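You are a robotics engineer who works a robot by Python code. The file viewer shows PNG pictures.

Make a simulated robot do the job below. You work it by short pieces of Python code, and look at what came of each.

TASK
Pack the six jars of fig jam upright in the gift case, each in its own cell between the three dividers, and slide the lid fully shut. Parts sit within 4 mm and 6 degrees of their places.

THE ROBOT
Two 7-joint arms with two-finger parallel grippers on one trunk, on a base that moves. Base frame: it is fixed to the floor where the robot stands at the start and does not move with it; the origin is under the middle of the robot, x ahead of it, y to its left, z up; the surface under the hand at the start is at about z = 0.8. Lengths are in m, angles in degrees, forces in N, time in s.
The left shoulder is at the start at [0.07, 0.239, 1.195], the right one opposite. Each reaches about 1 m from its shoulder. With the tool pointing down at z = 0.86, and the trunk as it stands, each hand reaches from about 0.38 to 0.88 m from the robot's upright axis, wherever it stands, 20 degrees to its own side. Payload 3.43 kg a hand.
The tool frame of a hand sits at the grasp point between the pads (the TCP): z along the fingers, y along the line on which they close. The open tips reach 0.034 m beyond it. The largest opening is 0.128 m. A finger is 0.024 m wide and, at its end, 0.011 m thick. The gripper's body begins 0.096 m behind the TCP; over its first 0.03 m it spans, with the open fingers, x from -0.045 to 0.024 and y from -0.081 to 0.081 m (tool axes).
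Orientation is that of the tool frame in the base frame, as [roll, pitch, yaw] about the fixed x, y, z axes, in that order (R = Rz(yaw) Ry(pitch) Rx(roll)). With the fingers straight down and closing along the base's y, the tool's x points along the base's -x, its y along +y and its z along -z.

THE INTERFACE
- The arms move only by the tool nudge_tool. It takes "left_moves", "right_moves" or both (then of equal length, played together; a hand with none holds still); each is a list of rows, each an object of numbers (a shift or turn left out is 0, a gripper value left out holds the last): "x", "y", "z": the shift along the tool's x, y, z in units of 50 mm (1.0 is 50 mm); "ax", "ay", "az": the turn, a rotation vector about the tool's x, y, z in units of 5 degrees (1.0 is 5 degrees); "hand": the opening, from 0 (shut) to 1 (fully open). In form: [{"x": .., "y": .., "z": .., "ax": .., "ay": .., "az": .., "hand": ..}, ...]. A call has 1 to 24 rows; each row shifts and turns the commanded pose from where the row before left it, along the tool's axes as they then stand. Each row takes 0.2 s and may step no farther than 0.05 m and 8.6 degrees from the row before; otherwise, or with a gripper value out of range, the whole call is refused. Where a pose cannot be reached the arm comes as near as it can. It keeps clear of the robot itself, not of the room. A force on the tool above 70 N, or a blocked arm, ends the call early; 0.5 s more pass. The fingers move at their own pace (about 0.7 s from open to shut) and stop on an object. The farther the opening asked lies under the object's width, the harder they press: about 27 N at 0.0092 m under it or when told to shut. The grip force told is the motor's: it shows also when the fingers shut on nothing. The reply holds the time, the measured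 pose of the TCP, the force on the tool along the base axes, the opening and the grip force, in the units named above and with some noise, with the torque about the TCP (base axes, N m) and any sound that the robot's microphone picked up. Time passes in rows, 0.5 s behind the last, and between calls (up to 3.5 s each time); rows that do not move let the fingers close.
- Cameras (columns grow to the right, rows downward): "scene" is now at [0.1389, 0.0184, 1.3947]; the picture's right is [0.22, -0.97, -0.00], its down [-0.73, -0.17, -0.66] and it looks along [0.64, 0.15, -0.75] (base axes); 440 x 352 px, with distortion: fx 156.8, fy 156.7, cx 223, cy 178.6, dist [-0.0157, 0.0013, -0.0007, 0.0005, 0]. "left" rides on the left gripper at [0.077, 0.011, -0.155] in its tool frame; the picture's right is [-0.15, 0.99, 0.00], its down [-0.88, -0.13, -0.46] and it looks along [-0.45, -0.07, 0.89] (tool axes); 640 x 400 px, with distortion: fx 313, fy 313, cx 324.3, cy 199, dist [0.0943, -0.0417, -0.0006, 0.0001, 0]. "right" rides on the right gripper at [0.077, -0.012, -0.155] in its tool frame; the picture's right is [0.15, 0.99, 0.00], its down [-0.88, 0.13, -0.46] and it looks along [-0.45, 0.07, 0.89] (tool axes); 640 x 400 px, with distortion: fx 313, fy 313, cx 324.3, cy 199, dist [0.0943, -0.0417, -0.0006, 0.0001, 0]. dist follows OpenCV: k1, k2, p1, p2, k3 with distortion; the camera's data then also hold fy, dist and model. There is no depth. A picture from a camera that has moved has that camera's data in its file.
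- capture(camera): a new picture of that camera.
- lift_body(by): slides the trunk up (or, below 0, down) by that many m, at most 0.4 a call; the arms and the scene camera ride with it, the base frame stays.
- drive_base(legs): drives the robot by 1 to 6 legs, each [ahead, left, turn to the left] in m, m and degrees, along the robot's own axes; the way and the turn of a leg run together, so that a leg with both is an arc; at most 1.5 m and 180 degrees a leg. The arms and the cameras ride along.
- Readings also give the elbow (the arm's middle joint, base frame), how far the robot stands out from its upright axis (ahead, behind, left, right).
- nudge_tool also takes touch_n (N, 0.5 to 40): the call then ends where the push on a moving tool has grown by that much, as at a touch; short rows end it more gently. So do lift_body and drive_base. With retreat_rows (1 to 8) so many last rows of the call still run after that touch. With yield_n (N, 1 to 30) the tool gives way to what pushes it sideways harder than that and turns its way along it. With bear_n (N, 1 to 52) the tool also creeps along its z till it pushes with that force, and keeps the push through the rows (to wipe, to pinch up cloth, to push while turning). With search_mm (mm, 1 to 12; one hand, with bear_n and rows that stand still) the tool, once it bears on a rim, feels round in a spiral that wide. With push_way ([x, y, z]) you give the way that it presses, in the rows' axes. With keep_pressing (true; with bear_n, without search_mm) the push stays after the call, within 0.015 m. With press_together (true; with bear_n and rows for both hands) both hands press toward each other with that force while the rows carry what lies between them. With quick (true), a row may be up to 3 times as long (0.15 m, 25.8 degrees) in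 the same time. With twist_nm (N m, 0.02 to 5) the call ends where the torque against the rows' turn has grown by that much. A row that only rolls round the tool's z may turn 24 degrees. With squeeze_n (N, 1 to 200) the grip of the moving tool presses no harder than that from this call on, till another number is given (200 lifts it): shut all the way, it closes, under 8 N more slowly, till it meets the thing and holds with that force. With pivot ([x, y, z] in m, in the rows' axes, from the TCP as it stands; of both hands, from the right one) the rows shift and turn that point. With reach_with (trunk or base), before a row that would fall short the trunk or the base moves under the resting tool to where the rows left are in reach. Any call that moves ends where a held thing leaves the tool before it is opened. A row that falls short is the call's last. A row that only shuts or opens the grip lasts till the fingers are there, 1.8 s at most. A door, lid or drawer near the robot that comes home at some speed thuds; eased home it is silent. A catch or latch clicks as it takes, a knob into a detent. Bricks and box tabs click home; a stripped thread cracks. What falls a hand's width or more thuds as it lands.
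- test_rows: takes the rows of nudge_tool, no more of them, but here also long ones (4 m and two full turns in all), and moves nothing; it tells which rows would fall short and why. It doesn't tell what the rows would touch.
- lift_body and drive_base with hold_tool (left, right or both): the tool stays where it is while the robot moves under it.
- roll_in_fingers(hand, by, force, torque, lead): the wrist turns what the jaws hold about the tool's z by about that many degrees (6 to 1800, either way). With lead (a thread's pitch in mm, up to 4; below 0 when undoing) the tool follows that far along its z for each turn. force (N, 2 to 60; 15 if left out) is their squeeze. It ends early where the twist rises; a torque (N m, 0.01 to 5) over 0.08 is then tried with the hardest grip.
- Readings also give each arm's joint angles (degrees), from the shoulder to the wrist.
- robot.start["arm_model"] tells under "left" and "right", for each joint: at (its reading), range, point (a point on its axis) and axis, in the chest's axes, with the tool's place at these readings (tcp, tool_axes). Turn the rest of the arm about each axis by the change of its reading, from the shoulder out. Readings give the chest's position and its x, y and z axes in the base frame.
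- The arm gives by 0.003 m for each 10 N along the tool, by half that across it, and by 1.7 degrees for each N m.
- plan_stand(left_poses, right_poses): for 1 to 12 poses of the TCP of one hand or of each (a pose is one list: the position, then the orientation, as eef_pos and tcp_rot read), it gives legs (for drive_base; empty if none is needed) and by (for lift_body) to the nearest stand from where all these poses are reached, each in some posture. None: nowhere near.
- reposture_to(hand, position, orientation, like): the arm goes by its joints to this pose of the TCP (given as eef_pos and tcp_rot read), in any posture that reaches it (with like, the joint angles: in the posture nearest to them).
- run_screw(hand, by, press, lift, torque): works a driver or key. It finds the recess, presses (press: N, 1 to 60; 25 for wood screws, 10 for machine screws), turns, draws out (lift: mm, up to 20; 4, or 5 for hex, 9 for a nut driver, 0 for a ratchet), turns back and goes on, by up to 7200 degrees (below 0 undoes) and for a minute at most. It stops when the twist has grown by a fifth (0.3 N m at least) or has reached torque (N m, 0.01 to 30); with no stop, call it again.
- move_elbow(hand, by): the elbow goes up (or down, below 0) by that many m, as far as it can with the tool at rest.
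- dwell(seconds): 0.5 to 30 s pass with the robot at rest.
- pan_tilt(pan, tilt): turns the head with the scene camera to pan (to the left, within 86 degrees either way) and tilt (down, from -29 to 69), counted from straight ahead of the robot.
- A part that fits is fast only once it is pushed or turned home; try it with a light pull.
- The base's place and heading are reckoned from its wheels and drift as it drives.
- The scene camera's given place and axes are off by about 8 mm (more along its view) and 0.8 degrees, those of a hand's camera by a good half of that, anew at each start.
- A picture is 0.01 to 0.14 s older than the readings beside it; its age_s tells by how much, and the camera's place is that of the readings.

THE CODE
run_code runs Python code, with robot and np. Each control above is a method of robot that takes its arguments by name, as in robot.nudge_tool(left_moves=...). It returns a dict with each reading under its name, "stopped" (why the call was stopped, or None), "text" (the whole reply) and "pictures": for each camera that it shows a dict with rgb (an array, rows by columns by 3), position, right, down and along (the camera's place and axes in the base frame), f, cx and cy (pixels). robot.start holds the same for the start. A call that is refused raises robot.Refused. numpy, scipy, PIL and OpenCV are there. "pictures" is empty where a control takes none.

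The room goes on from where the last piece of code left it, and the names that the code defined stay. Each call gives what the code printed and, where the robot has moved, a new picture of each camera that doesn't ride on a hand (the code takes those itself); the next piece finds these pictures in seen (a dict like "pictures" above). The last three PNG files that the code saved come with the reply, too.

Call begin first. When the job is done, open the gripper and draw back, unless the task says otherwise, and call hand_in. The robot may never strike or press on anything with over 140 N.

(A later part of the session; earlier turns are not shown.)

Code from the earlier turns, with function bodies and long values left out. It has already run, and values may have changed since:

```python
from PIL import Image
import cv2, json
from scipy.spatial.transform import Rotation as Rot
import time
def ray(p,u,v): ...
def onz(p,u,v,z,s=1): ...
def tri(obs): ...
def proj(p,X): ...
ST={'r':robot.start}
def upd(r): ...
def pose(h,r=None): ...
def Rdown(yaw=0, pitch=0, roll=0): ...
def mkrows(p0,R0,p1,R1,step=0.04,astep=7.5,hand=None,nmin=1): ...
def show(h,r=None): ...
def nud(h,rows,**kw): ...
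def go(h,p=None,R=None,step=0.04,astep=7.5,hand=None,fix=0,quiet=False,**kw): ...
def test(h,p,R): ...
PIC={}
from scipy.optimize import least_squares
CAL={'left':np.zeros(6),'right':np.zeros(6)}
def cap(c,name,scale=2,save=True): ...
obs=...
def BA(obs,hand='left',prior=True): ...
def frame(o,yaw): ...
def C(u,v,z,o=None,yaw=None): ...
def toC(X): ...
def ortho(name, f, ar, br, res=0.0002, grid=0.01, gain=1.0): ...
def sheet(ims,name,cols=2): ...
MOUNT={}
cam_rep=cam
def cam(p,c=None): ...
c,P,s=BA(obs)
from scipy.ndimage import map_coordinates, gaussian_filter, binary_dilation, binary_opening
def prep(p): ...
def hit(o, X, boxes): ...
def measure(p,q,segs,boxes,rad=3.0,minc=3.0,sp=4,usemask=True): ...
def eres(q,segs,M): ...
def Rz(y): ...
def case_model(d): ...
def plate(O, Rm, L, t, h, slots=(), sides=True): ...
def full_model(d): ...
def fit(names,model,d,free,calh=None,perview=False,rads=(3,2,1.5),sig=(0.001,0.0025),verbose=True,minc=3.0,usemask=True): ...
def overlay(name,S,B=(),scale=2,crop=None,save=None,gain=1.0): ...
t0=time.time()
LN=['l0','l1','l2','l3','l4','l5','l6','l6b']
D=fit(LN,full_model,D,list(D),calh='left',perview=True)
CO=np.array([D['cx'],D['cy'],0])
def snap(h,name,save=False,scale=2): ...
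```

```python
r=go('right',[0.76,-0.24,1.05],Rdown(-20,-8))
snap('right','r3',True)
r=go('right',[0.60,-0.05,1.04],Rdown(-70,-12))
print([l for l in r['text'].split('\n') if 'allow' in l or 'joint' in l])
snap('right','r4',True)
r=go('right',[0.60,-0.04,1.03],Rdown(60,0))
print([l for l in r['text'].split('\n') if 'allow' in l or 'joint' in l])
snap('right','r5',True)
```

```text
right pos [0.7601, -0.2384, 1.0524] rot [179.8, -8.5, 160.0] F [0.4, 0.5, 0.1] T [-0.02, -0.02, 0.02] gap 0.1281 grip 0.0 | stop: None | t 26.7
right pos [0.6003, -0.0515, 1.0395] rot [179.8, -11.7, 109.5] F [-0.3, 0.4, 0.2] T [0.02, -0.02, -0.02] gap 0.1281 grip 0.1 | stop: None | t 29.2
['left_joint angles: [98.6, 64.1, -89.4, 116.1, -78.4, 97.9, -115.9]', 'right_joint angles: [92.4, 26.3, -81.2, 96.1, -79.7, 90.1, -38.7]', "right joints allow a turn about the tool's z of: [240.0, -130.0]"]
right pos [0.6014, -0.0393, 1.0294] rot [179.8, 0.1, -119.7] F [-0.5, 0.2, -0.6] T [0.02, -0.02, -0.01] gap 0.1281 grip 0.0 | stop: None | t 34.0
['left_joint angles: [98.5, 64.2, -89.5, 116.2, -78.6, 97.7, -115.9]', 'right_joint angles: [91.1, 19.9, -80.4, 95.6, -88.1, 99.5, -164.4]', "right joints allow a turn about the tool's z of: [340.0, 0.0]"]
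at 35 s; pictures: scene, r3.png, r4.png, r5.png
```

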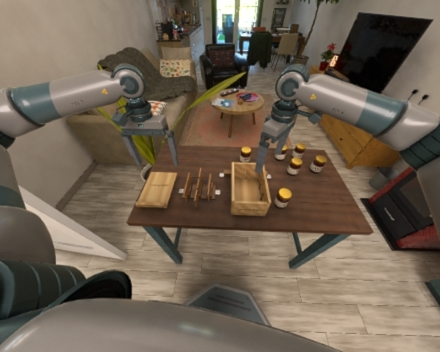

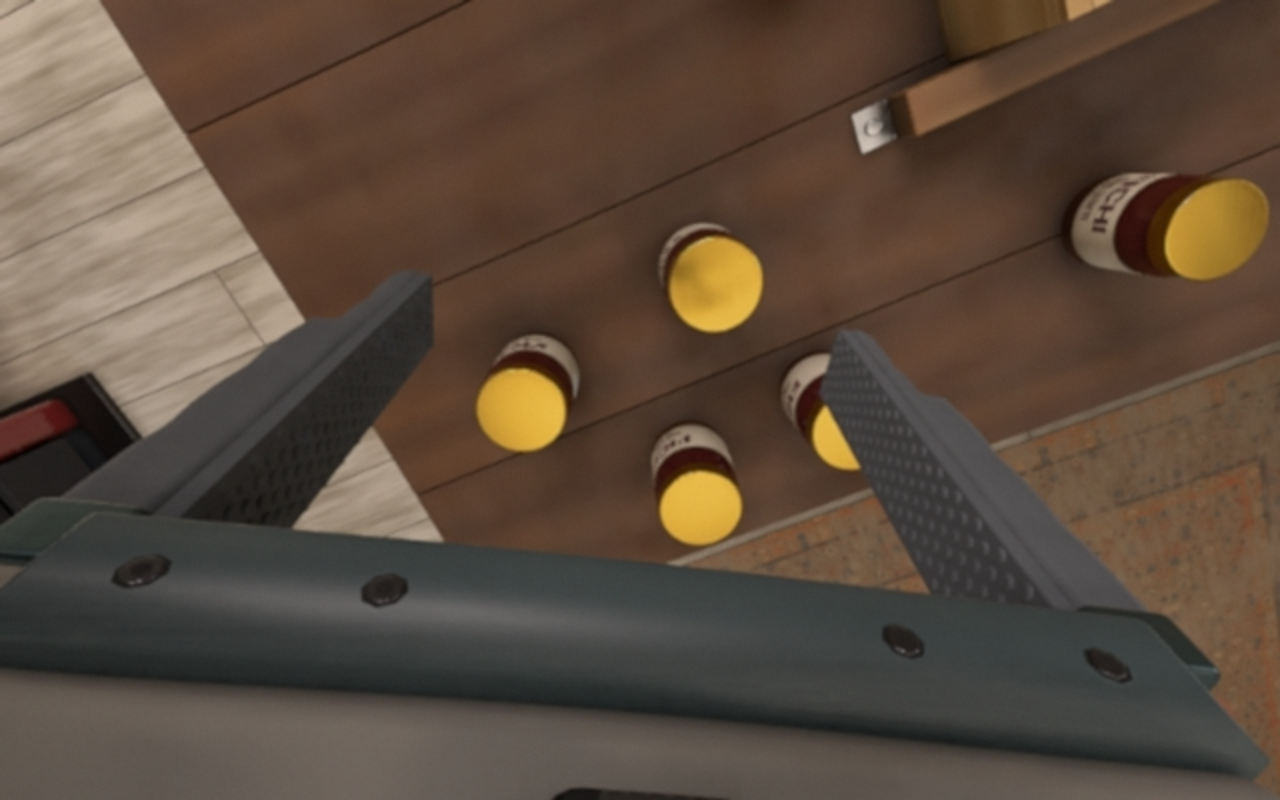

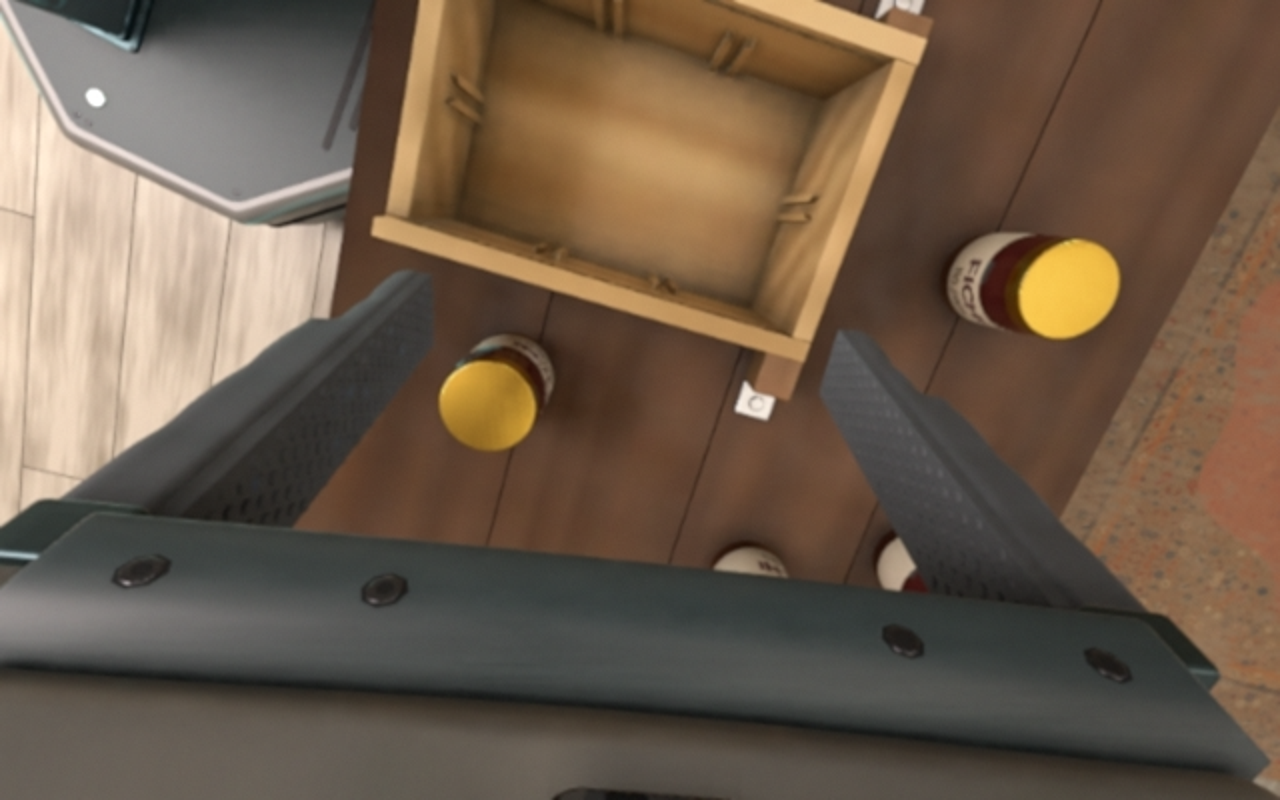

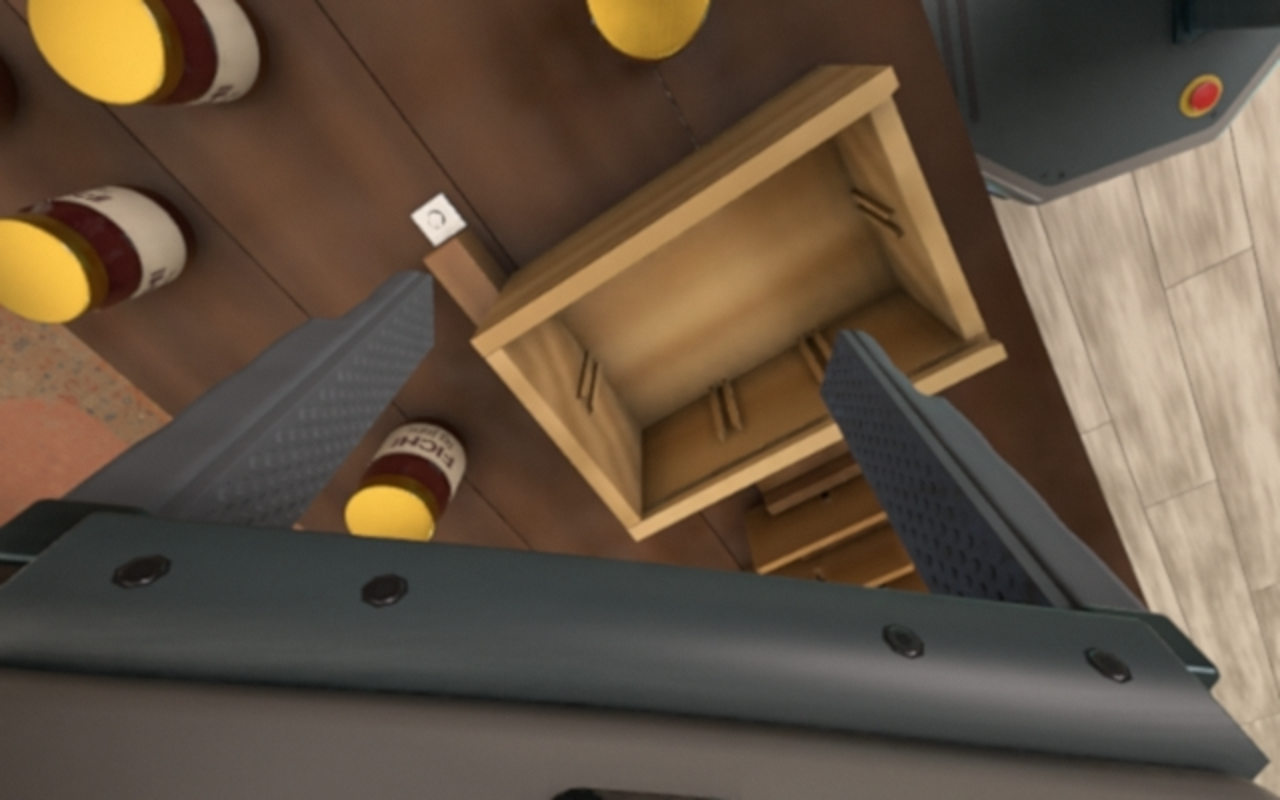

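```python
r=go('right',[0.58,-0.25,1.05],Rdown(0,0))
ts=[];Ms=[]
for k,p in PIC.items():
    if p.get('hand')=='right':
        t,R=p['tcp'];ts.append(R.inv().apply(p['position']-t));Ms.append(R.inv()*Rot.from_matrix(np.stack([p['right'],p['down'],p['along']],1)))
MOUNT['right']=(np.mean(ts,0),Rot.concatenate(Ms).mean())
cs={'NR':C(-.105,-.0727,.909),'NL':C(-.105,.0727,.909),'FR':C(.105,-.0727,.909),'FL':C(.105,.0727,.909)}
o2={'r0':dict(NR=(1094,197),FL=(1242,527)),'r1':dict(NR=(683,100),NL=(1030,150),FR=(622,530),FL=(883,560)),'r2':dict(FR=(973,180)),'r4':dict(NR=(372,235),FR=(805,361),FL=(927,38)),'r5':dict(NR=(892,67),NL=(1006,357),FR=(471,343),FL=(637,541))}
def rr(c): return np.r_[np.concatenate([proj(cam(PIC[k],c),cs[n])[0]-((np.array(uv)+.5)/2-.5) for k,o in o2.items() for n,uv in o.items()]),c[:3]/0.004,c[3:]/0.008]
s=least_squares(rr,np.zeros(6),x_scale=1e-3);CAL['right']=s.x;print(s.x,np.std(s.fun))
RN=['r0','r1','r2','r4','r5']
DR=fit(RN,full_model,D,['cx','cy','cyaw'],calh='right',perview=True)
print(D['cx'],D['cy'],D['cyaw'])
_=fit(['l7'],full_model,D,[],perview=True)
def cap_pts(name,uv,s=2):
    p=PIC[name];rgb=gaussian_filter(p['rgb'].astype(float),(0.5,0.5,0))
    y=(rgb[...,0]+rgb[...,1])/2
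    u0,v0=uv[0]/s,uv[1]/s
    m=((rgb[...,0]-rgb[...,2])>0.55*rgb[...,0])&(rgb[...,1]>0.6*rgb[...,0])&(y>0.72*y[int(v0),int(u0)])
    n,lab=cv2.connectedComponents(m.astype(np.uint8));mm=(lab==lab[int(v0),int(u0)]).astype(np.uint8)
    cn=max(cv2.findContours(mm,cv2.RETR_EXTERNAL,cv2.CHAIN_APPROX_NONE)[0],key=len)[:,0,:]
    return cn
JO={'A':[('r1',(508,223)),('r4',(488,405)),('r0',(900,309)),('l0',(220,293)),('l5',(370,232)),('l6',(320,332))],
'B':[('r2',(1032,400)),('r3',(1215,230)),('r4',(1068,288)),('l0',(568,535)),('l4',(125,181))],
'C':[('r2',(586,291)),('r3',(715,283))],'D':[('r2',(676,465)),('r3',(850,435))],'E':[('r2',(512,488)),('r3',(700,507))],'F':[('r3',(522,409))]}
J={}
for j,o in JO.items():
    if len(o)>1:
        X,e=tri([(cam(PIC[n]),*uv,2) for n,uv in o]);print(j,X,e)
    else: X=onz(cam(PIC[o[0][0]]),*o[0][1],0.88,2)
    J[j]=X
def jar_model(d,keys):
    S=[];a=np.linspace(0,2*np.pi,25)
    for j in keys:
        X=np.c_[d[j+'x']+d['jr']*np.cos(a),d[j+'y']+d['jr']*np.sin(a),np.full(25,d['jz'])]
        S+=list(zip(X[:-1],X[1:]))
    return S,[]
DJ=dict(jr=0.024,jz=J['A'][2])
for j in J: DJ[j+'x'],DJ[j+'y']=J[j][:2]
DJ=fit(['r1','r2','r3','r4','l0','l4','l5','l6'],lambda d:jar_model(d,'ABCDEF'),DJ,list(DJ),minc=10)
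overlay('r2',*jar_model(DJ,'ABCDEF'),scale=3,crop=(130,50,580,300),save='a')
sheet([ortho('l7',lambda a,b:C(b,a,0.806),(0.48,0.31),(-0.12,0.12),0.00025),ortho('l1',lambda a,b:C(b,a,0.806),(0.48,0.31),(-0.12,0.12),0.00025)],'b')
```

```text
right pos [0.5799, -0.2521, 1.0476] rot [179.6, 0.1, 179.8] F [0.8, 0.6, 0.8] T [0.01, 0.01, -0.02] gap 0.1281 grip 0.0 | stop: None | t 36.9
[ 0.0026  0.0012 -0.0017 -0.0093  0.0073  0.011 ] 0.8487300531254235
r0 203 med err 0.07 [-0.4  -0.13  1.25 -0.03 -0.03 -0.02]
r1 484 med err 0.09 [ 0.2   0.54  0.14 -0.09  0.02  0.01]
r2 137 med err 0.14 [ 0.48 -0.56  0.46 -0.01 -0.08 -0.03]
r4 266 med err 0.06 [ 0.6   0.23 -0.35  0.06 -0.07 -0.01]
r5 361 med err 0.12 [-0.   -0.49 -1.33  0.06  0.08  0.  ]
{'cx': 0.5719, 'cy': 0.0176, 'cyaw': 10.8427}
cal [ 3.2586  1.8509 -2.6524] [-0.5907  0.32    0.5563]
0.5714326963660185 0.017109472091142507 10.852824027175044
l7 281 med err 0.06 [ 0.18 -0.03 -0.3   0.05  0.08  0.15]
{}
A [ 0.5572 -0.1341  0.8825] [0.0004, 0.0011, 0.0003, 0.0005, 0.0008, 0.0008]
B [0.799  0.0574 0.8836] [0.0007, 0.0005, 0.0014, 0.0006, 0.0011]
C [ 0.7693 -0.1957  0.8839] [0.0, 0.0]
D [ 0.8831 -0.1285  0.8636] [0.0001, 0.0001]
E [ 0.9014 -0.2282  0.8825] [0.0003, 0.0003]
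r1 28 med err 0.28 
r2 78 med err 0.30 
r3 97 med err 0.15 
r4 48 med err 0.42 
l0 52 med err 0.14 
l4 24 med err 0.25 
l5 27 med err 0.15 
l6 28 med err 0.32 
{'jr': 0.0252, 'jz': 0.884, 'Ax': 0.5579, 'Ay': -0.1341, 'Bx': 0.7993, 'By': 0.0577, 'Cx': 0.7704, 'Cy': -0.1959, 'Dx': 0.879, 'Dy': -0.1302, 'Ex': 0.9014, 'Ey': -0.2282, 'Fx': 0.8168, 'Fy': -0.3163}
at 37 s; pictures: scene, a.png, b.png
```

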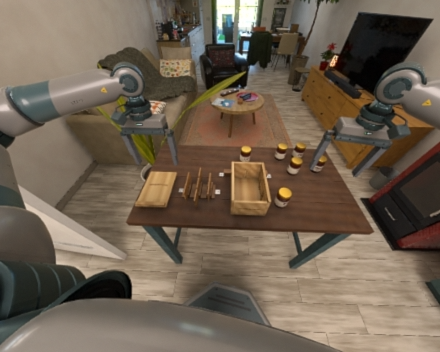

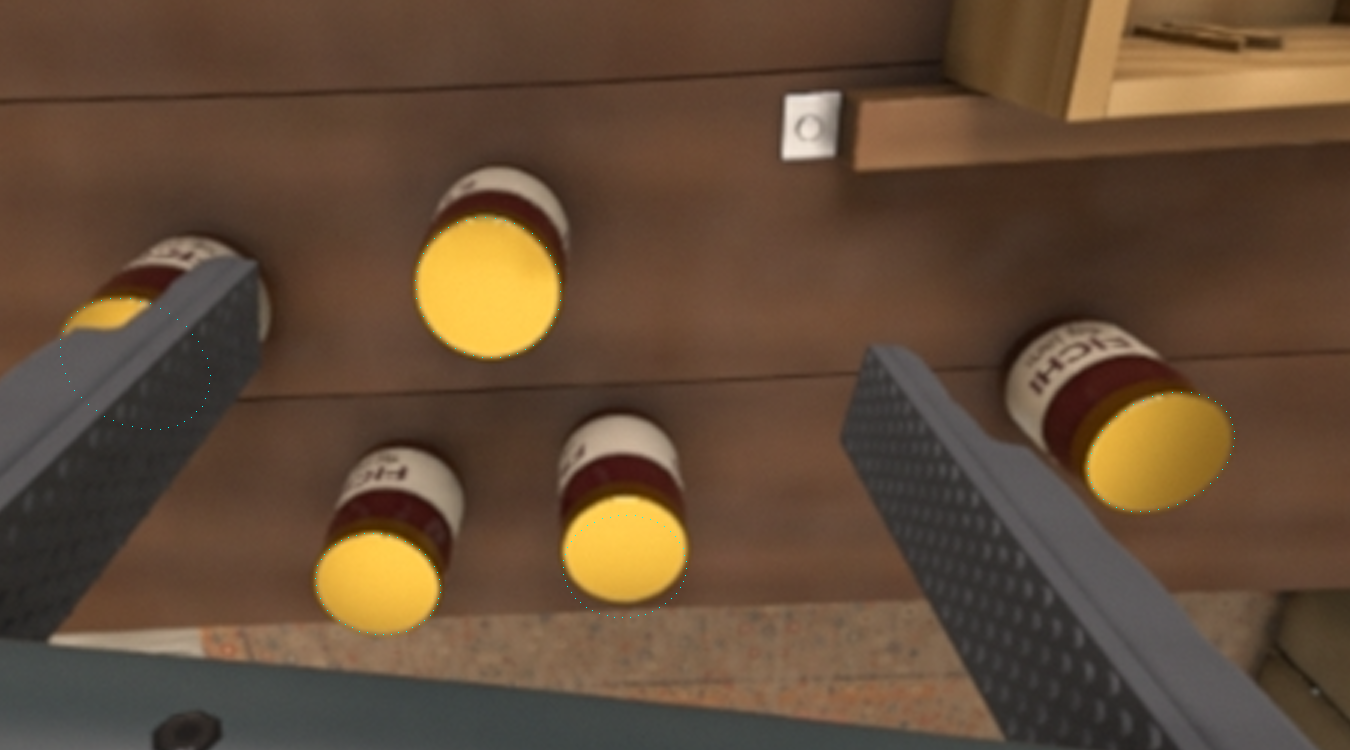

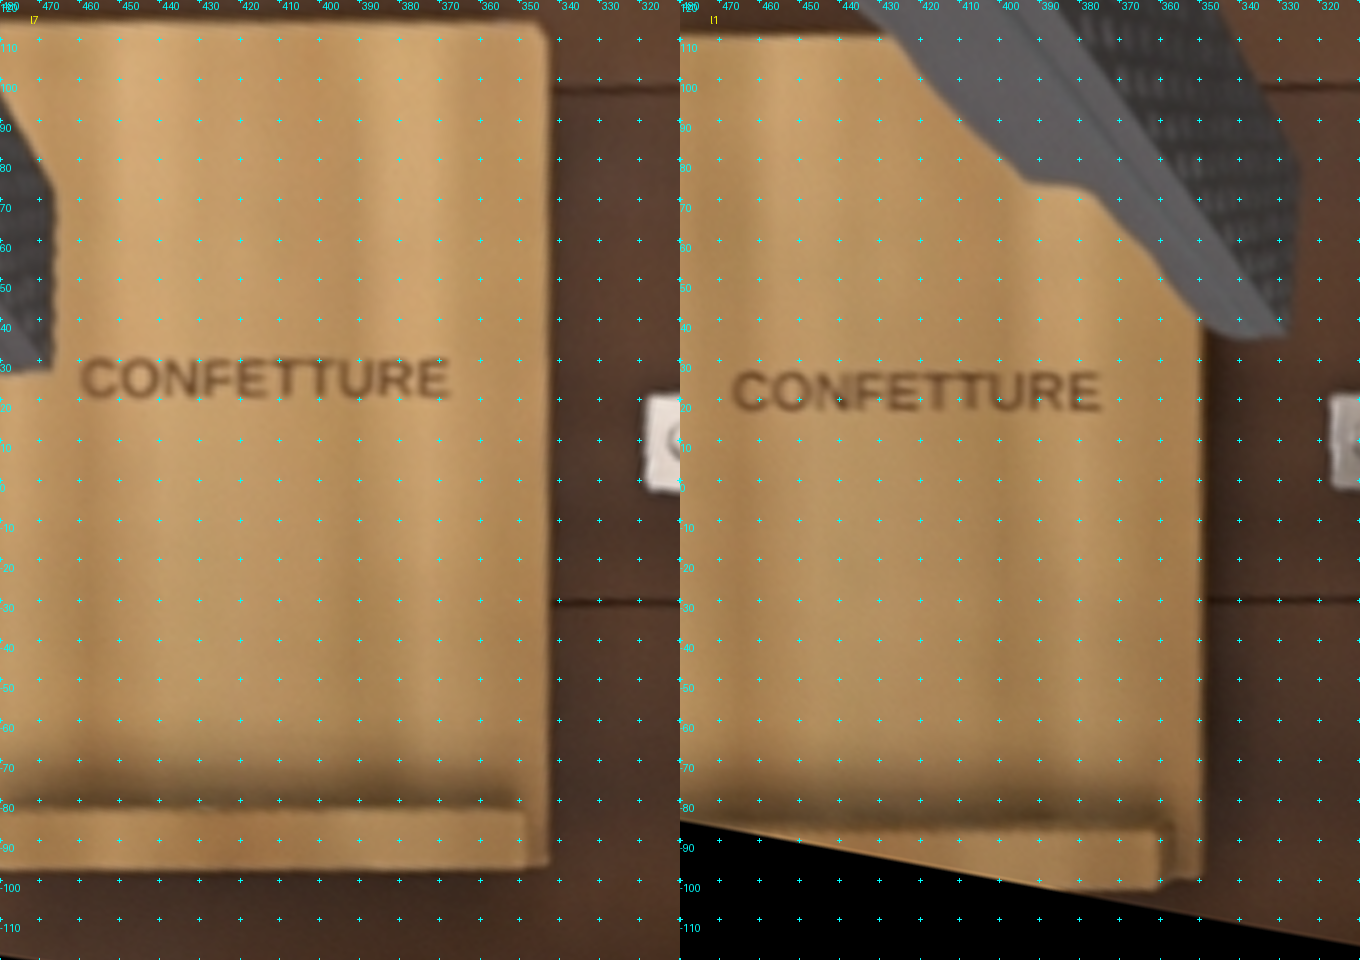

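```python
sheet([ortho('l1',lambda a,b:C(a,-0.0625+0.003,b),(0.11,-0.11),(0.79,0.915),0.0003,gain=1.4),ortho('r1',lambda a,b:C(a,0.0625-0.003,b),(-0.11,0.11),(0.79,0.915),0.0003,gain=1.4),
 ortho('l5',lambda a,b:C(a,toC([D['dlx'],D['dly'],0])[1]-0.0025,b),(-0.10,0.12),(0.78,0.905),0.0003,gain=1.4),ortho('l5',lambda a,b:C(a,toC([D['d1x'],D['d1y'],0])[1]-0.0025,b),(-0.10,0.12),(0.78,0.905),0.0003,gain=1.4)],'a')
for n in('dl','d1','d2'):print(n,toC([D[n+'x'],D[n+'y'],0]))
tg=np.array([D['dlx'],D['dly'],0.93]);Rg=Rdown(10.87)
r=go('left',[tg[0],tg[1],0.96],Rg,hand=0.25)
r=go('left',tg,Rg)
for i in range(4):
    r=go('left',tg,Rg);print((pose('left')[0]-tg)*1e3)
snap('left','l8',True)
```

```text
dl [0.01   0.2205 0.    ]
d1 [0.0098 0.1704 0.    ]
d2 [0.0099 0.2706 0.    ]
left pos [0.542, 0.2326, 0.9586] rot [-180.0, -0.1, -169.2] F [0.5, -0.6, 0.3] T [0.0, -0.01, 0.01] gap 0.0315 grip 0.1 | stop: None | t 38.7
left pos [0.5394, 0.2362, 0.9287] rot [-180.0, -0.1, -169.2] F [-0.1, 0.2, 0.8] T [-0.01, 0.01, 0.0] gap 0.0315 grip 0.0 | stop: None | t 40.0
left pos [0.5401, 0.2354, 0.9327] rot [-179.9, 0.3, -169.2] F [0.0, 0.7, 0.4] T [0.02, -0.04, 0.0] gap 0.0315 grip 0.0 | stop: None | t 40.6
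[ 0.375  -0.1249  2.7   ]
left pos [0.539, 0.2374, 0.9308] rot [-179.9, -0.2, -169.3] F [0.5, 0.2, 0.0] T [-0.01, 0.02, -0.01] gap 0.0315 grip 0.0 | stop: None | t 41.2
[-0.725   1.8751  0.8   ]
left pos [0.5393, 0.2346, 0.9297] rot [-179.9, 0.2, -168.9] F [0.5, 0.4, -0.4] T [-0.01, -0.01, 0.0] gap 0.0315 grip 0.1 | stop: None | t 42.0
[-0.425  -0.9249 -0.3   ]
left pos [0.5412, 0.2348, 0.9303] rot [179.7, -0.1, -169.2] F [0.1, -0.5, 1.0] T [0.01, 0.07, 0.01] gap 0.0315 grip 0.1 | stop: None | t 42.8
[ 1.475  -0.7249  0.3   ]
at 43 s; pictures: scene, a.png, l8.png
```

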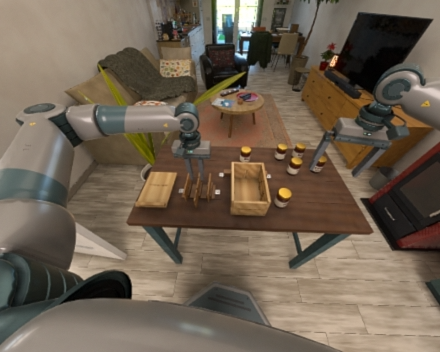

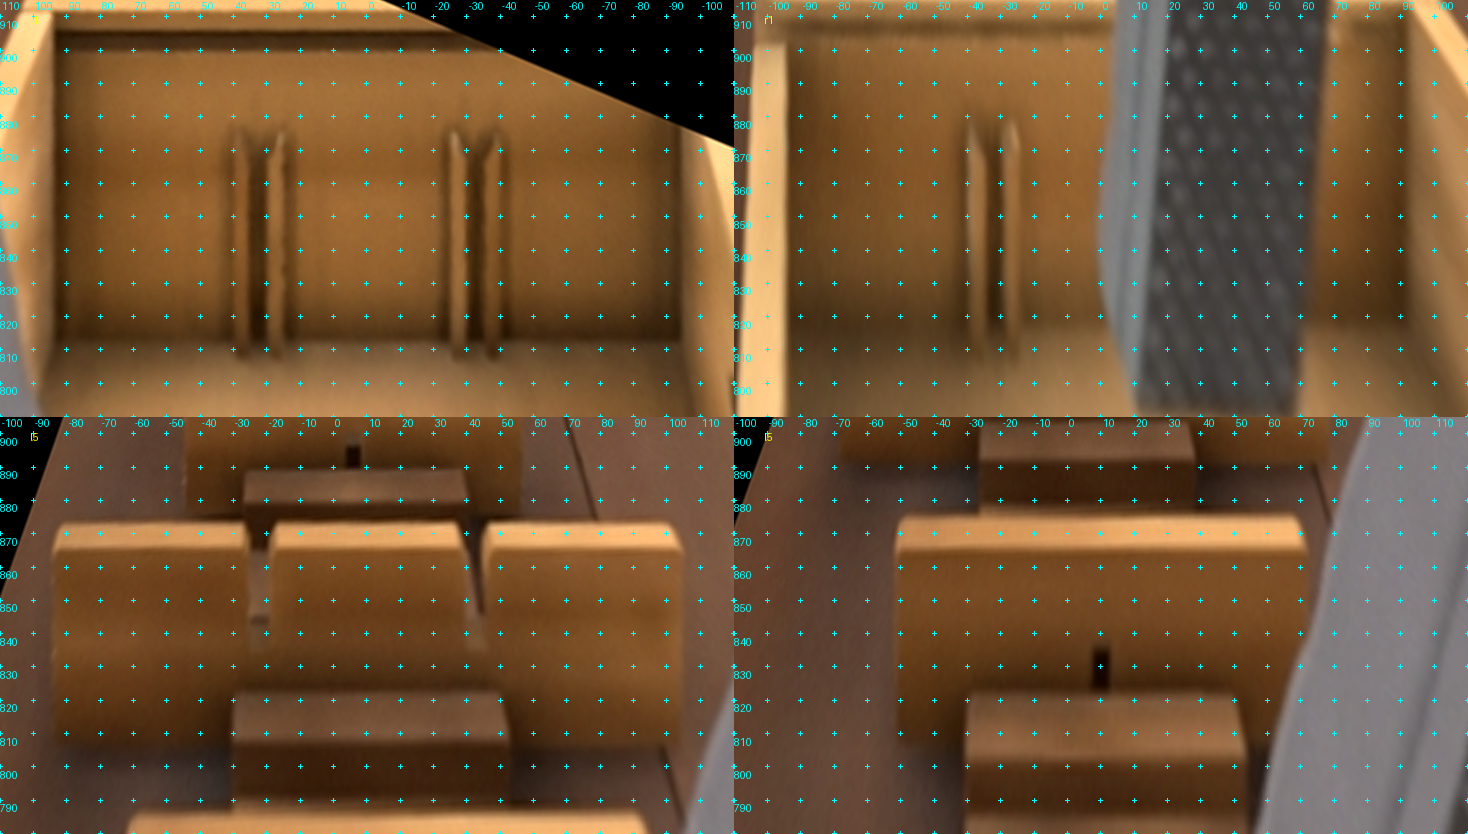

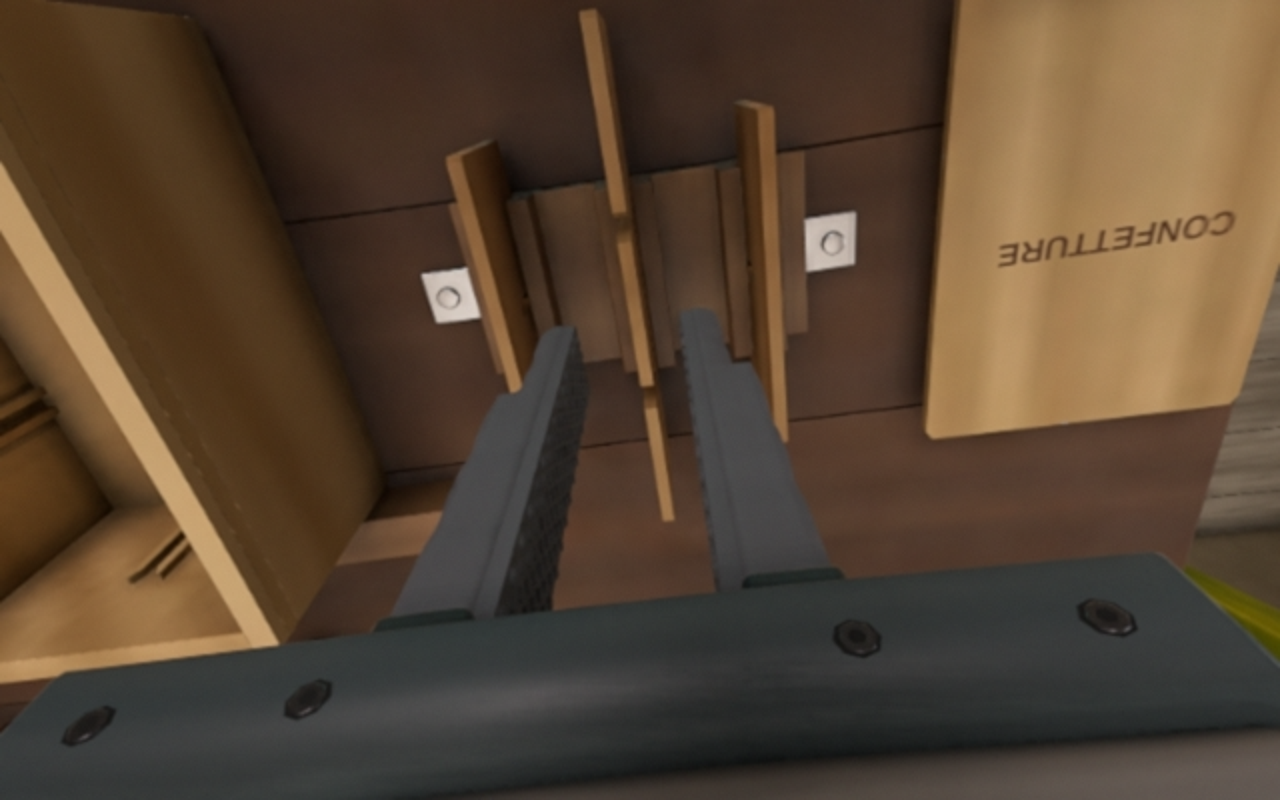

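```python
def pr(tag):
    p,R=pose('left');print(tag,((p-tg)*1e3).round(1),(R*Rg.inv()).as_rotvec(degrees=True).round(2),ST['r']['time_s'])
pr('start')
for s in(0.002,0.002,0.006,0.006,-0.016):
    nud('left',[{'z':s}]);pr('z%.2fmm'%(s*50))
for s in(0.02,-0.02,0.04,-0.04,0.1,-0.1,0.1,-0.1):
    nud('left',[{'z':s}]);pr('z%.2fmm'%(s*50))
for s in(0.2,-0.2,0.2,-0.2):
    nud('left',[{'z':s/10}]*10);pr('slow z%.2fmm'%(s*50))
for s in(0.2,-0.2):
    nud('left',[{'z':s/10}]*10,touch_n=3);pr('touch z%.2fmm'%(s*50))
```

```text
start [ 1.5 -0.8  0.5] [ 0.26  0.25 -0.07] 43.3
z0.10mm [ 1.6 -0.9  0.4] [ 0.26  0.25 -0.07] 43.6
z0.10mm [ 1.3 -0.6  1.2] [ 0.26  0.25 -0.07] 44.2
z0.30mm [ 0.4 -2.3 -0.3] [ 0.26  0.25 -0.07] 44.7
z0.30mm [ 0.4 -1.3 -0.9] [ 0.26  0.25 -0.07] 45.2
z-0.80mm [0.6 0.9 0.5] [ 0.26  0.25 -0.07] 45.8
z1.00mm [-1.  -1.6 -0.8] [ 0.26  0.25 -0.07] 46.4
z-1.00mm [-1.1 -1.6 -1. ] [ 0.26  0.25 -0.07] 46.6
z2.00mm [-0.9 -0.8 -3.3] [ 0.26  0.25 -0.07] 47.5
z-2.00mm [-0.9 -1.  -0.6] [ 0.26  0.25 -0.07] 48.2
z5.00mm [-0.6  0.4 -5.6] [ 0.26  0.25 -0.07] 49.7
z-5.00mm [-0.5 -1.6  0.9] [ 0.26  0.25 -0.07] 50.4
z5.00mm [-0.2 -1.1 -4.3] [ 0.26  0.25 -0.07] 51.2
z-5.00mm [-0.9 -1.4  0. ] [ 0.26  0.25 -0.07] 52.0
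slow z10.00mm [ -0.2  -2.8 -11.7] [ 0.26  0.25 -0.07] 54.4
slow z-10.00mm [-0.7 -1.8  0.5] [ 0.26  0.25 -0.07] 56.9
slow z10.00mm [ -0.2  -1.  -10.9] [ 0.26  0.25 -0.07] 59.5
slow z-10.00mm [-0.8 -0.9 -0.7] [ 0.26  0.25 -0.07] 61.6
touch z10.00mm [ 0.1 -0.8 -9.3] [ 0.26  0.25 -0.07] 64.0
touch z-10.00mm [-1.2 -0.6 -0.5] [ 0.26  0.25 -0.07] 66.4
at 66 s; pictures: scene
```

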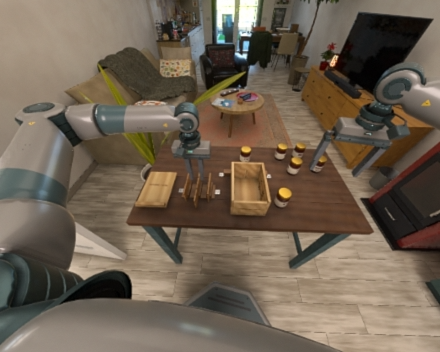

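```python
def rpose(h,r=None):
    r=r or ST['r']
    return np.array(r[h+'_eef_pos']),Rot.from_euler('xyz',r[h+'_tcp_rot'],degrees=True)
EST={}
def reset_est(h):
    p,R=rpose(h);EST[h]=dict(p=p,R=R,P=np.eye(3)*0.7e-3**2,Pr=0.17**2,lastp=p,lastR=R)
for h in('left','right'):reset_est(h)
EST['left']['p']=tg+np.array([-0.5,-1.2,-0.3])*1e-3;EST['left']['P']=np.eye(3)*0.25e-3**2
def pose(h,r=None): return EST[h]['p'].copy(),EST[h]['R']
def fuse(h,r,free=True):
    E=EST[h];p,R=rpose(h,r)
    inn=p-E['p'];ang=(R*E['R'].inv()).as_rotvec(degrees=True)
    if not free: return
    if np.linalg.norm(inn)>0.005 or np.linalg.norm(ang)>1.2:
        print('  !! estimate off',h,(inn*1e3).round(1),ang.round(2));reset_est(h);return
    if np.linalg.norm(p-E['lastp'])>0.0005:
        K=E['P']@np.linalg.inv(E['P']+np.eye(3)*0.75e-3**2);E['p']=E['p']+K@inn;E['P']=(np.eye(3)-K)@E['P']
    if (R*E['lastR'].inv()).magnitude()>np.radians(0.2):
        k=E['Pr']/(E['Pr']+0.17**2);E['R']=Rot.from_rotvec(ang*k,degrees=True)*E['R'];E['Pr']*=1-k
    E['lastp'],E['lastR']=p,R
def nud(h,rows,free=True,**kw):
    E=EST[h];p0=E['p'].copy();p=p0.copy();R=E['R'];path=[(p.copy(),R)];dist=0;ang=0
    for w in rows:
        d=np.array([w.get(k,0) for k in 'xyz'])*0.05;a=np.array([w.get(k,0) for k in('ax','ay','az')])*5
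        p=p+R.apply(d);R=R*Rot.from_rotvec(a,degrees=True);path.append((p.copy(),R));dist+=np.linalg.norm(d);ang+=np.linalg.norm(a)
    t0=ST['r']['time_s']
    r=upd(robot.nudge_tool(**{h+'_moves':rows},**kw))
    if r['stopped'] or any(k in kw for k in('yield_n','bear_n','pivot','reach_with')):
        pm,Rm=rpose(h,r)
        if r['stopped'] and dist>0 and ang<0.5 and not any(k in kw for k in('yield_n','bear_n','pivot','reach_with')):
            u=(p-p0)/np.linalg.norm(p-p0);E['p']=p0+u*((pm-p0)@u);E['P']=E['P']+np.outer(u,u)*0.8e-3**2+np.eye(3)*0.3e-3**2;E['lastp']=pm
        else: reset_est(h)
    else:
        E['p'],E['R']=p,R;E['P']=E['P']+np.eye(3)*((0.05e-3)**2+(0.002*dist)**2+(ang*0.6e-5)**2);E['Pr']+=(0.15*dist)**2+(0.001*ang)**2
        if 0<dist<0.004 and r['time_s']-t0<0.2*len(rows)+0.15: r2=upd(robot.dwell(seconds=0.5));r={**r2,'stopped':r['stopped']};upd(r)
        fuse(h,r,free)
    return r
def show(h,r=None):
    r=r or ST['r'];p,R=pose(h);pm,Rm=rpose(h,r)
    print(h,'est',p.round(4),'C',(toC(p)*1e3).round(1),'read-est',((pm-p)*1e3).round(1),(Rm*R.inv()).as_rotvec(degrees=True).round(1),'F',r[h+'_contact_force'],'T',r[h+'_ft_torque'],'gap',r[h+'_finger_gap'],'grip',r[h+'_gripper_force'],'| stop:',r['stopped'],'| t',r['time_s'])
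    for l in r['text'].split('\n'):
        if any(w in l.lower() for w in('sound','heard','thud','click','short','microphone')): print('   >>',l)
def go(h,p=None,R=None,step=0.04,astep=7.5,hand=None,quiet=False,**kw):
    p0,R0=pose(h)
    p=p0 if p is None else np.array(p,float); R=R0 if R is None else R
    rows=mkrows(p0,R0,p,R,step,astep,hand)
    for i in range(0,len(rows),24):
        r=nud(h,rows[i:i+24],**kw)
        if r['stopped']: break
    if not quiet or r['stopped']: show(h)
    return r
def grip(h,v,**kw):
    r=nud(h,[{'hand':float(v)}],free=False,**kw);show(h);return r
def snap(h,name,save=False,scale=2):
    upd(robot.dwell(seconds=0.5));return cap(h,name,scale,save)
for i,dd in enumerate([(0,0,0.0),(0,0,0.01),(0.01,0,0.01),(0,-0.01,0),(0,0,0)]):
    go('left',tg+dd,Rg);snap('left','t%d'%i)
_=fit(['t%d'%i for i in range(5)],full_model,D,[],perview=True,sig=(0.001,0.001))
```

```text
left est [0.5397 0.2354 0.93  ] C [  9.9 220.4 930. ] read-est [-0.2 -0.7 -0.3] [-0.1 -0.1 -0. ] F [-0.4, 0.3, 0.1] T [-0.02, 0.04, 0.02] gap 0.0315 grip 0.0 | stop: None | t 66.9
left est [0.5397 0.2355 0.94  ] C [ 10.  220.4 940. ] read-est [ 0.1 -0.5 -0.4] [-0.2 -0.2 -0.1] F [-0.8, 0.9, -0.2] T [0.02, -0.02, 0.04] gap 0.0315 grip 0.1 | stop: None | t 68.1
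left est [0.5498 0.2357 0.94  ] C [ 19.9 218.7 940. ] read-est [0.5 1.6 0.1] [-0.2 -0.1 -0.1] F [0.5, 0.3, 0.1] T [-0.03, -0.01, 0.02] gap 0.0315 grip 0.1 | stop: None | t 69.2
left est [0.5397 0.2256 0.9299] C [  8.1 210.8 929.9] read-est [-0.5  1.1 -0.5] [-0.2 -0.2 -0.1] F [-0.7, 0.4, 0.0] T [-0.04, -0.01, 0.0] gap 0.0315 grip 0.1 | stop: None | t 70.4
left est [0.5397 0.2355 0.93  ] C [ 10.  220.5 930. ] read-est [0.3 0.3 0.5] [-0.3 -0.3 -0.1] F [-1.0, 0.2, -0.5] T [0.0, 0.01, 0.02] gap 0.0315 grip 0.0 | stop: None | t 71.6
t0 435 med err 0.13 [-0.2   0.4  -0.27 -0.03 -0.04  0.03]
t1 466 med err 0.12 [-0.41  0.38 -0.41 -0.07 -0.11 -0.01]
t2 467 med err 0.12 [ 0.09  0.61 -0.38 -0.04 -0.09 -0.03]
t3 458 med err 0.14 [-0.68  1.36 -0.49 -0.04 -0.11 -0.  ]
t4 427 med err 0.13 [-1.16  1.54 -0.27 -0.06 -0.09 -0.01]
{}
at 72 s; pictures: scene
```

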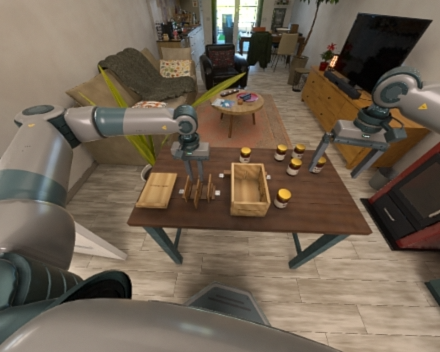

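```python
def truetcp(name):
    p=PIC[name];q=cam(p);q0=cam({k:v for k,v in p.items() if k!='dp'});t,R=p['tcp']
    dR=Rot.from_rotvec(p['dp'][3:]) if 'dp' in p else Rot.identity()
    return q['position']+dR.apply(t-q0['position']),dR*R
def visfix(h,name):
    t,R=truetcp(name);E=EST[h];print('visfix',((t-E['p'])*1e3).round(2),(R*E['R'].inv()).as_rotvec(degrees=True).round(2))
    E['p'],E['R']=t,R;E['P']=np.eye(3)*0.2e-3**2;E['Pr']=0.06**2
visfix('left','t4')
go('left',[tg[0],tg[1],0.905],Rg)
go('left',[tg[0],tg[1],0.872],Rg,step=0.01,touch_n=4)
snap('left','l9',True)
f=lambda nm:(_:=fit([nm],full_model,D,[],perview=True,sig=(0.001,0.0015)))
f('l9');print(toC(truetcp('l9')[0])*1e3)
```

```text
visfix [-0.92  1.35 -0.15] [-0.06 -0.09 -0.01]
left est [0.5397 0.2354 0.9051] C [ 10.  220.4 905.1] read-est [-0.1 -1.1  1.7] [-0.1 -0.   0. ] F [-0.1, 0.0, -0.1] T [0.01, 0.0, 0.01] gap 0.0315 grip 0.0 | stop: None | t 72.9
left est [0.5397 0.2355 0.872 ] C [ 10.  220.4 872. ] read-est [-0.1 -0.4 -0.4] [-0.1 -0.   0. ] F [0.2, 0.3, -0.4] T [-0.05, 0.02, 0.0] gap 0.0315 grip 0.0 | stop: None | t 74.8
l9 325 med err 0.25 [ 0.35 -1.03 -0.69  0.05  0.02  0.02]
{}
[ 10.1032 219.5392 871.2568]
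at 75 s; pictures: scene, l9.png
```

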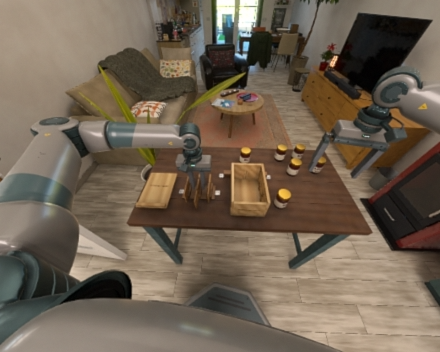

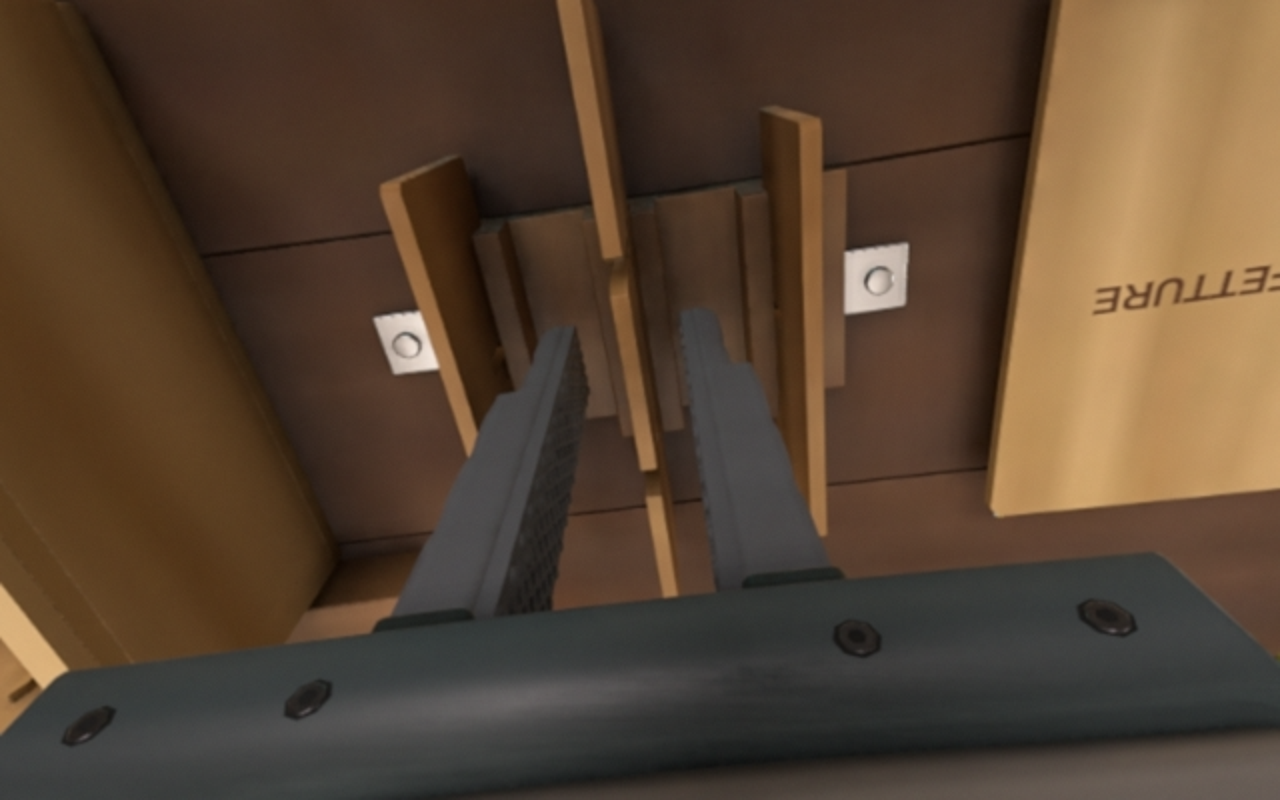

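```python
visfix('left','l9')
go('left',[tg[0],tg[1],0.872],Rg)
grip('left',0.08)
grip('left',0.0)
snap('left','l10')
GP=pose('left')
go('left',[tg[0],tg[1],0.90],step=0.005,touch_n=10)
go('left',[tg[0],tg[1],1.0])
snap('left','l11',True)
overlay('l9',*full_model(D),scale=2,save='a')
```

```text
visfix [ 0.3  -0.87 -0.71] [0.05 0.02 0.02]
left est [0.5397 0.2355 0.8721] C [ 10.  220.4 872.1] read-est [ 0.3 -0.8  0.8] [-0.1 -0.   0. ] F [-0.3, -0.6, 0.6] T [0.0, 0.02, -0.01] gap 0.0315 grip 0.1 | stop: None | t 75.8
left est [0.5397 0.2355 0.8721] C [ 10.  220.4 872.1] read-est [ 0.3 -0.9  1. ] [-0.1 -0.   0. ] F [0.3, -0.1, 0.6] T [-0.02, 0.03, -0.02] gap 0.0106 grip 0.0 | stop: None | t 76.3
left est [0.5397 0.2355 0.8721] C [ 10.  220.4 872.1] read-est [ 0.4 -1.   1. ] [-0.1  0.1  0. ] F [-0.1, 0.7, 0.5] T [0.0, 0.01, 0.03] gap 0.004 grip 27.3 | stop: None | t 76.9
left est [0.5398 0.2355 0.9001] C [ 10.1 220.5 900.1] read-est [ 1.2 -0.   0.9] [-0.1  0.1  0. ] F [0.0, -0.4, -0.1] T [-0.02, -0.03, -0.01] gap 0.004 grip 26.6 | stop: None | t 79.1
left est [0.5395 0.2353 1.    ] C [   9.7  220.3 1000. ] read-est [-1.3 -1.7  0.3] [-0.1  0.1  0. ] F [-0.3, -0.3, 0.8] T [0.0, 0.01, 0.05] gap 0.004 grip 27.0 | stop: None | t 80.3
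at 81 s; pictures: scene, l11.png, a.png
```

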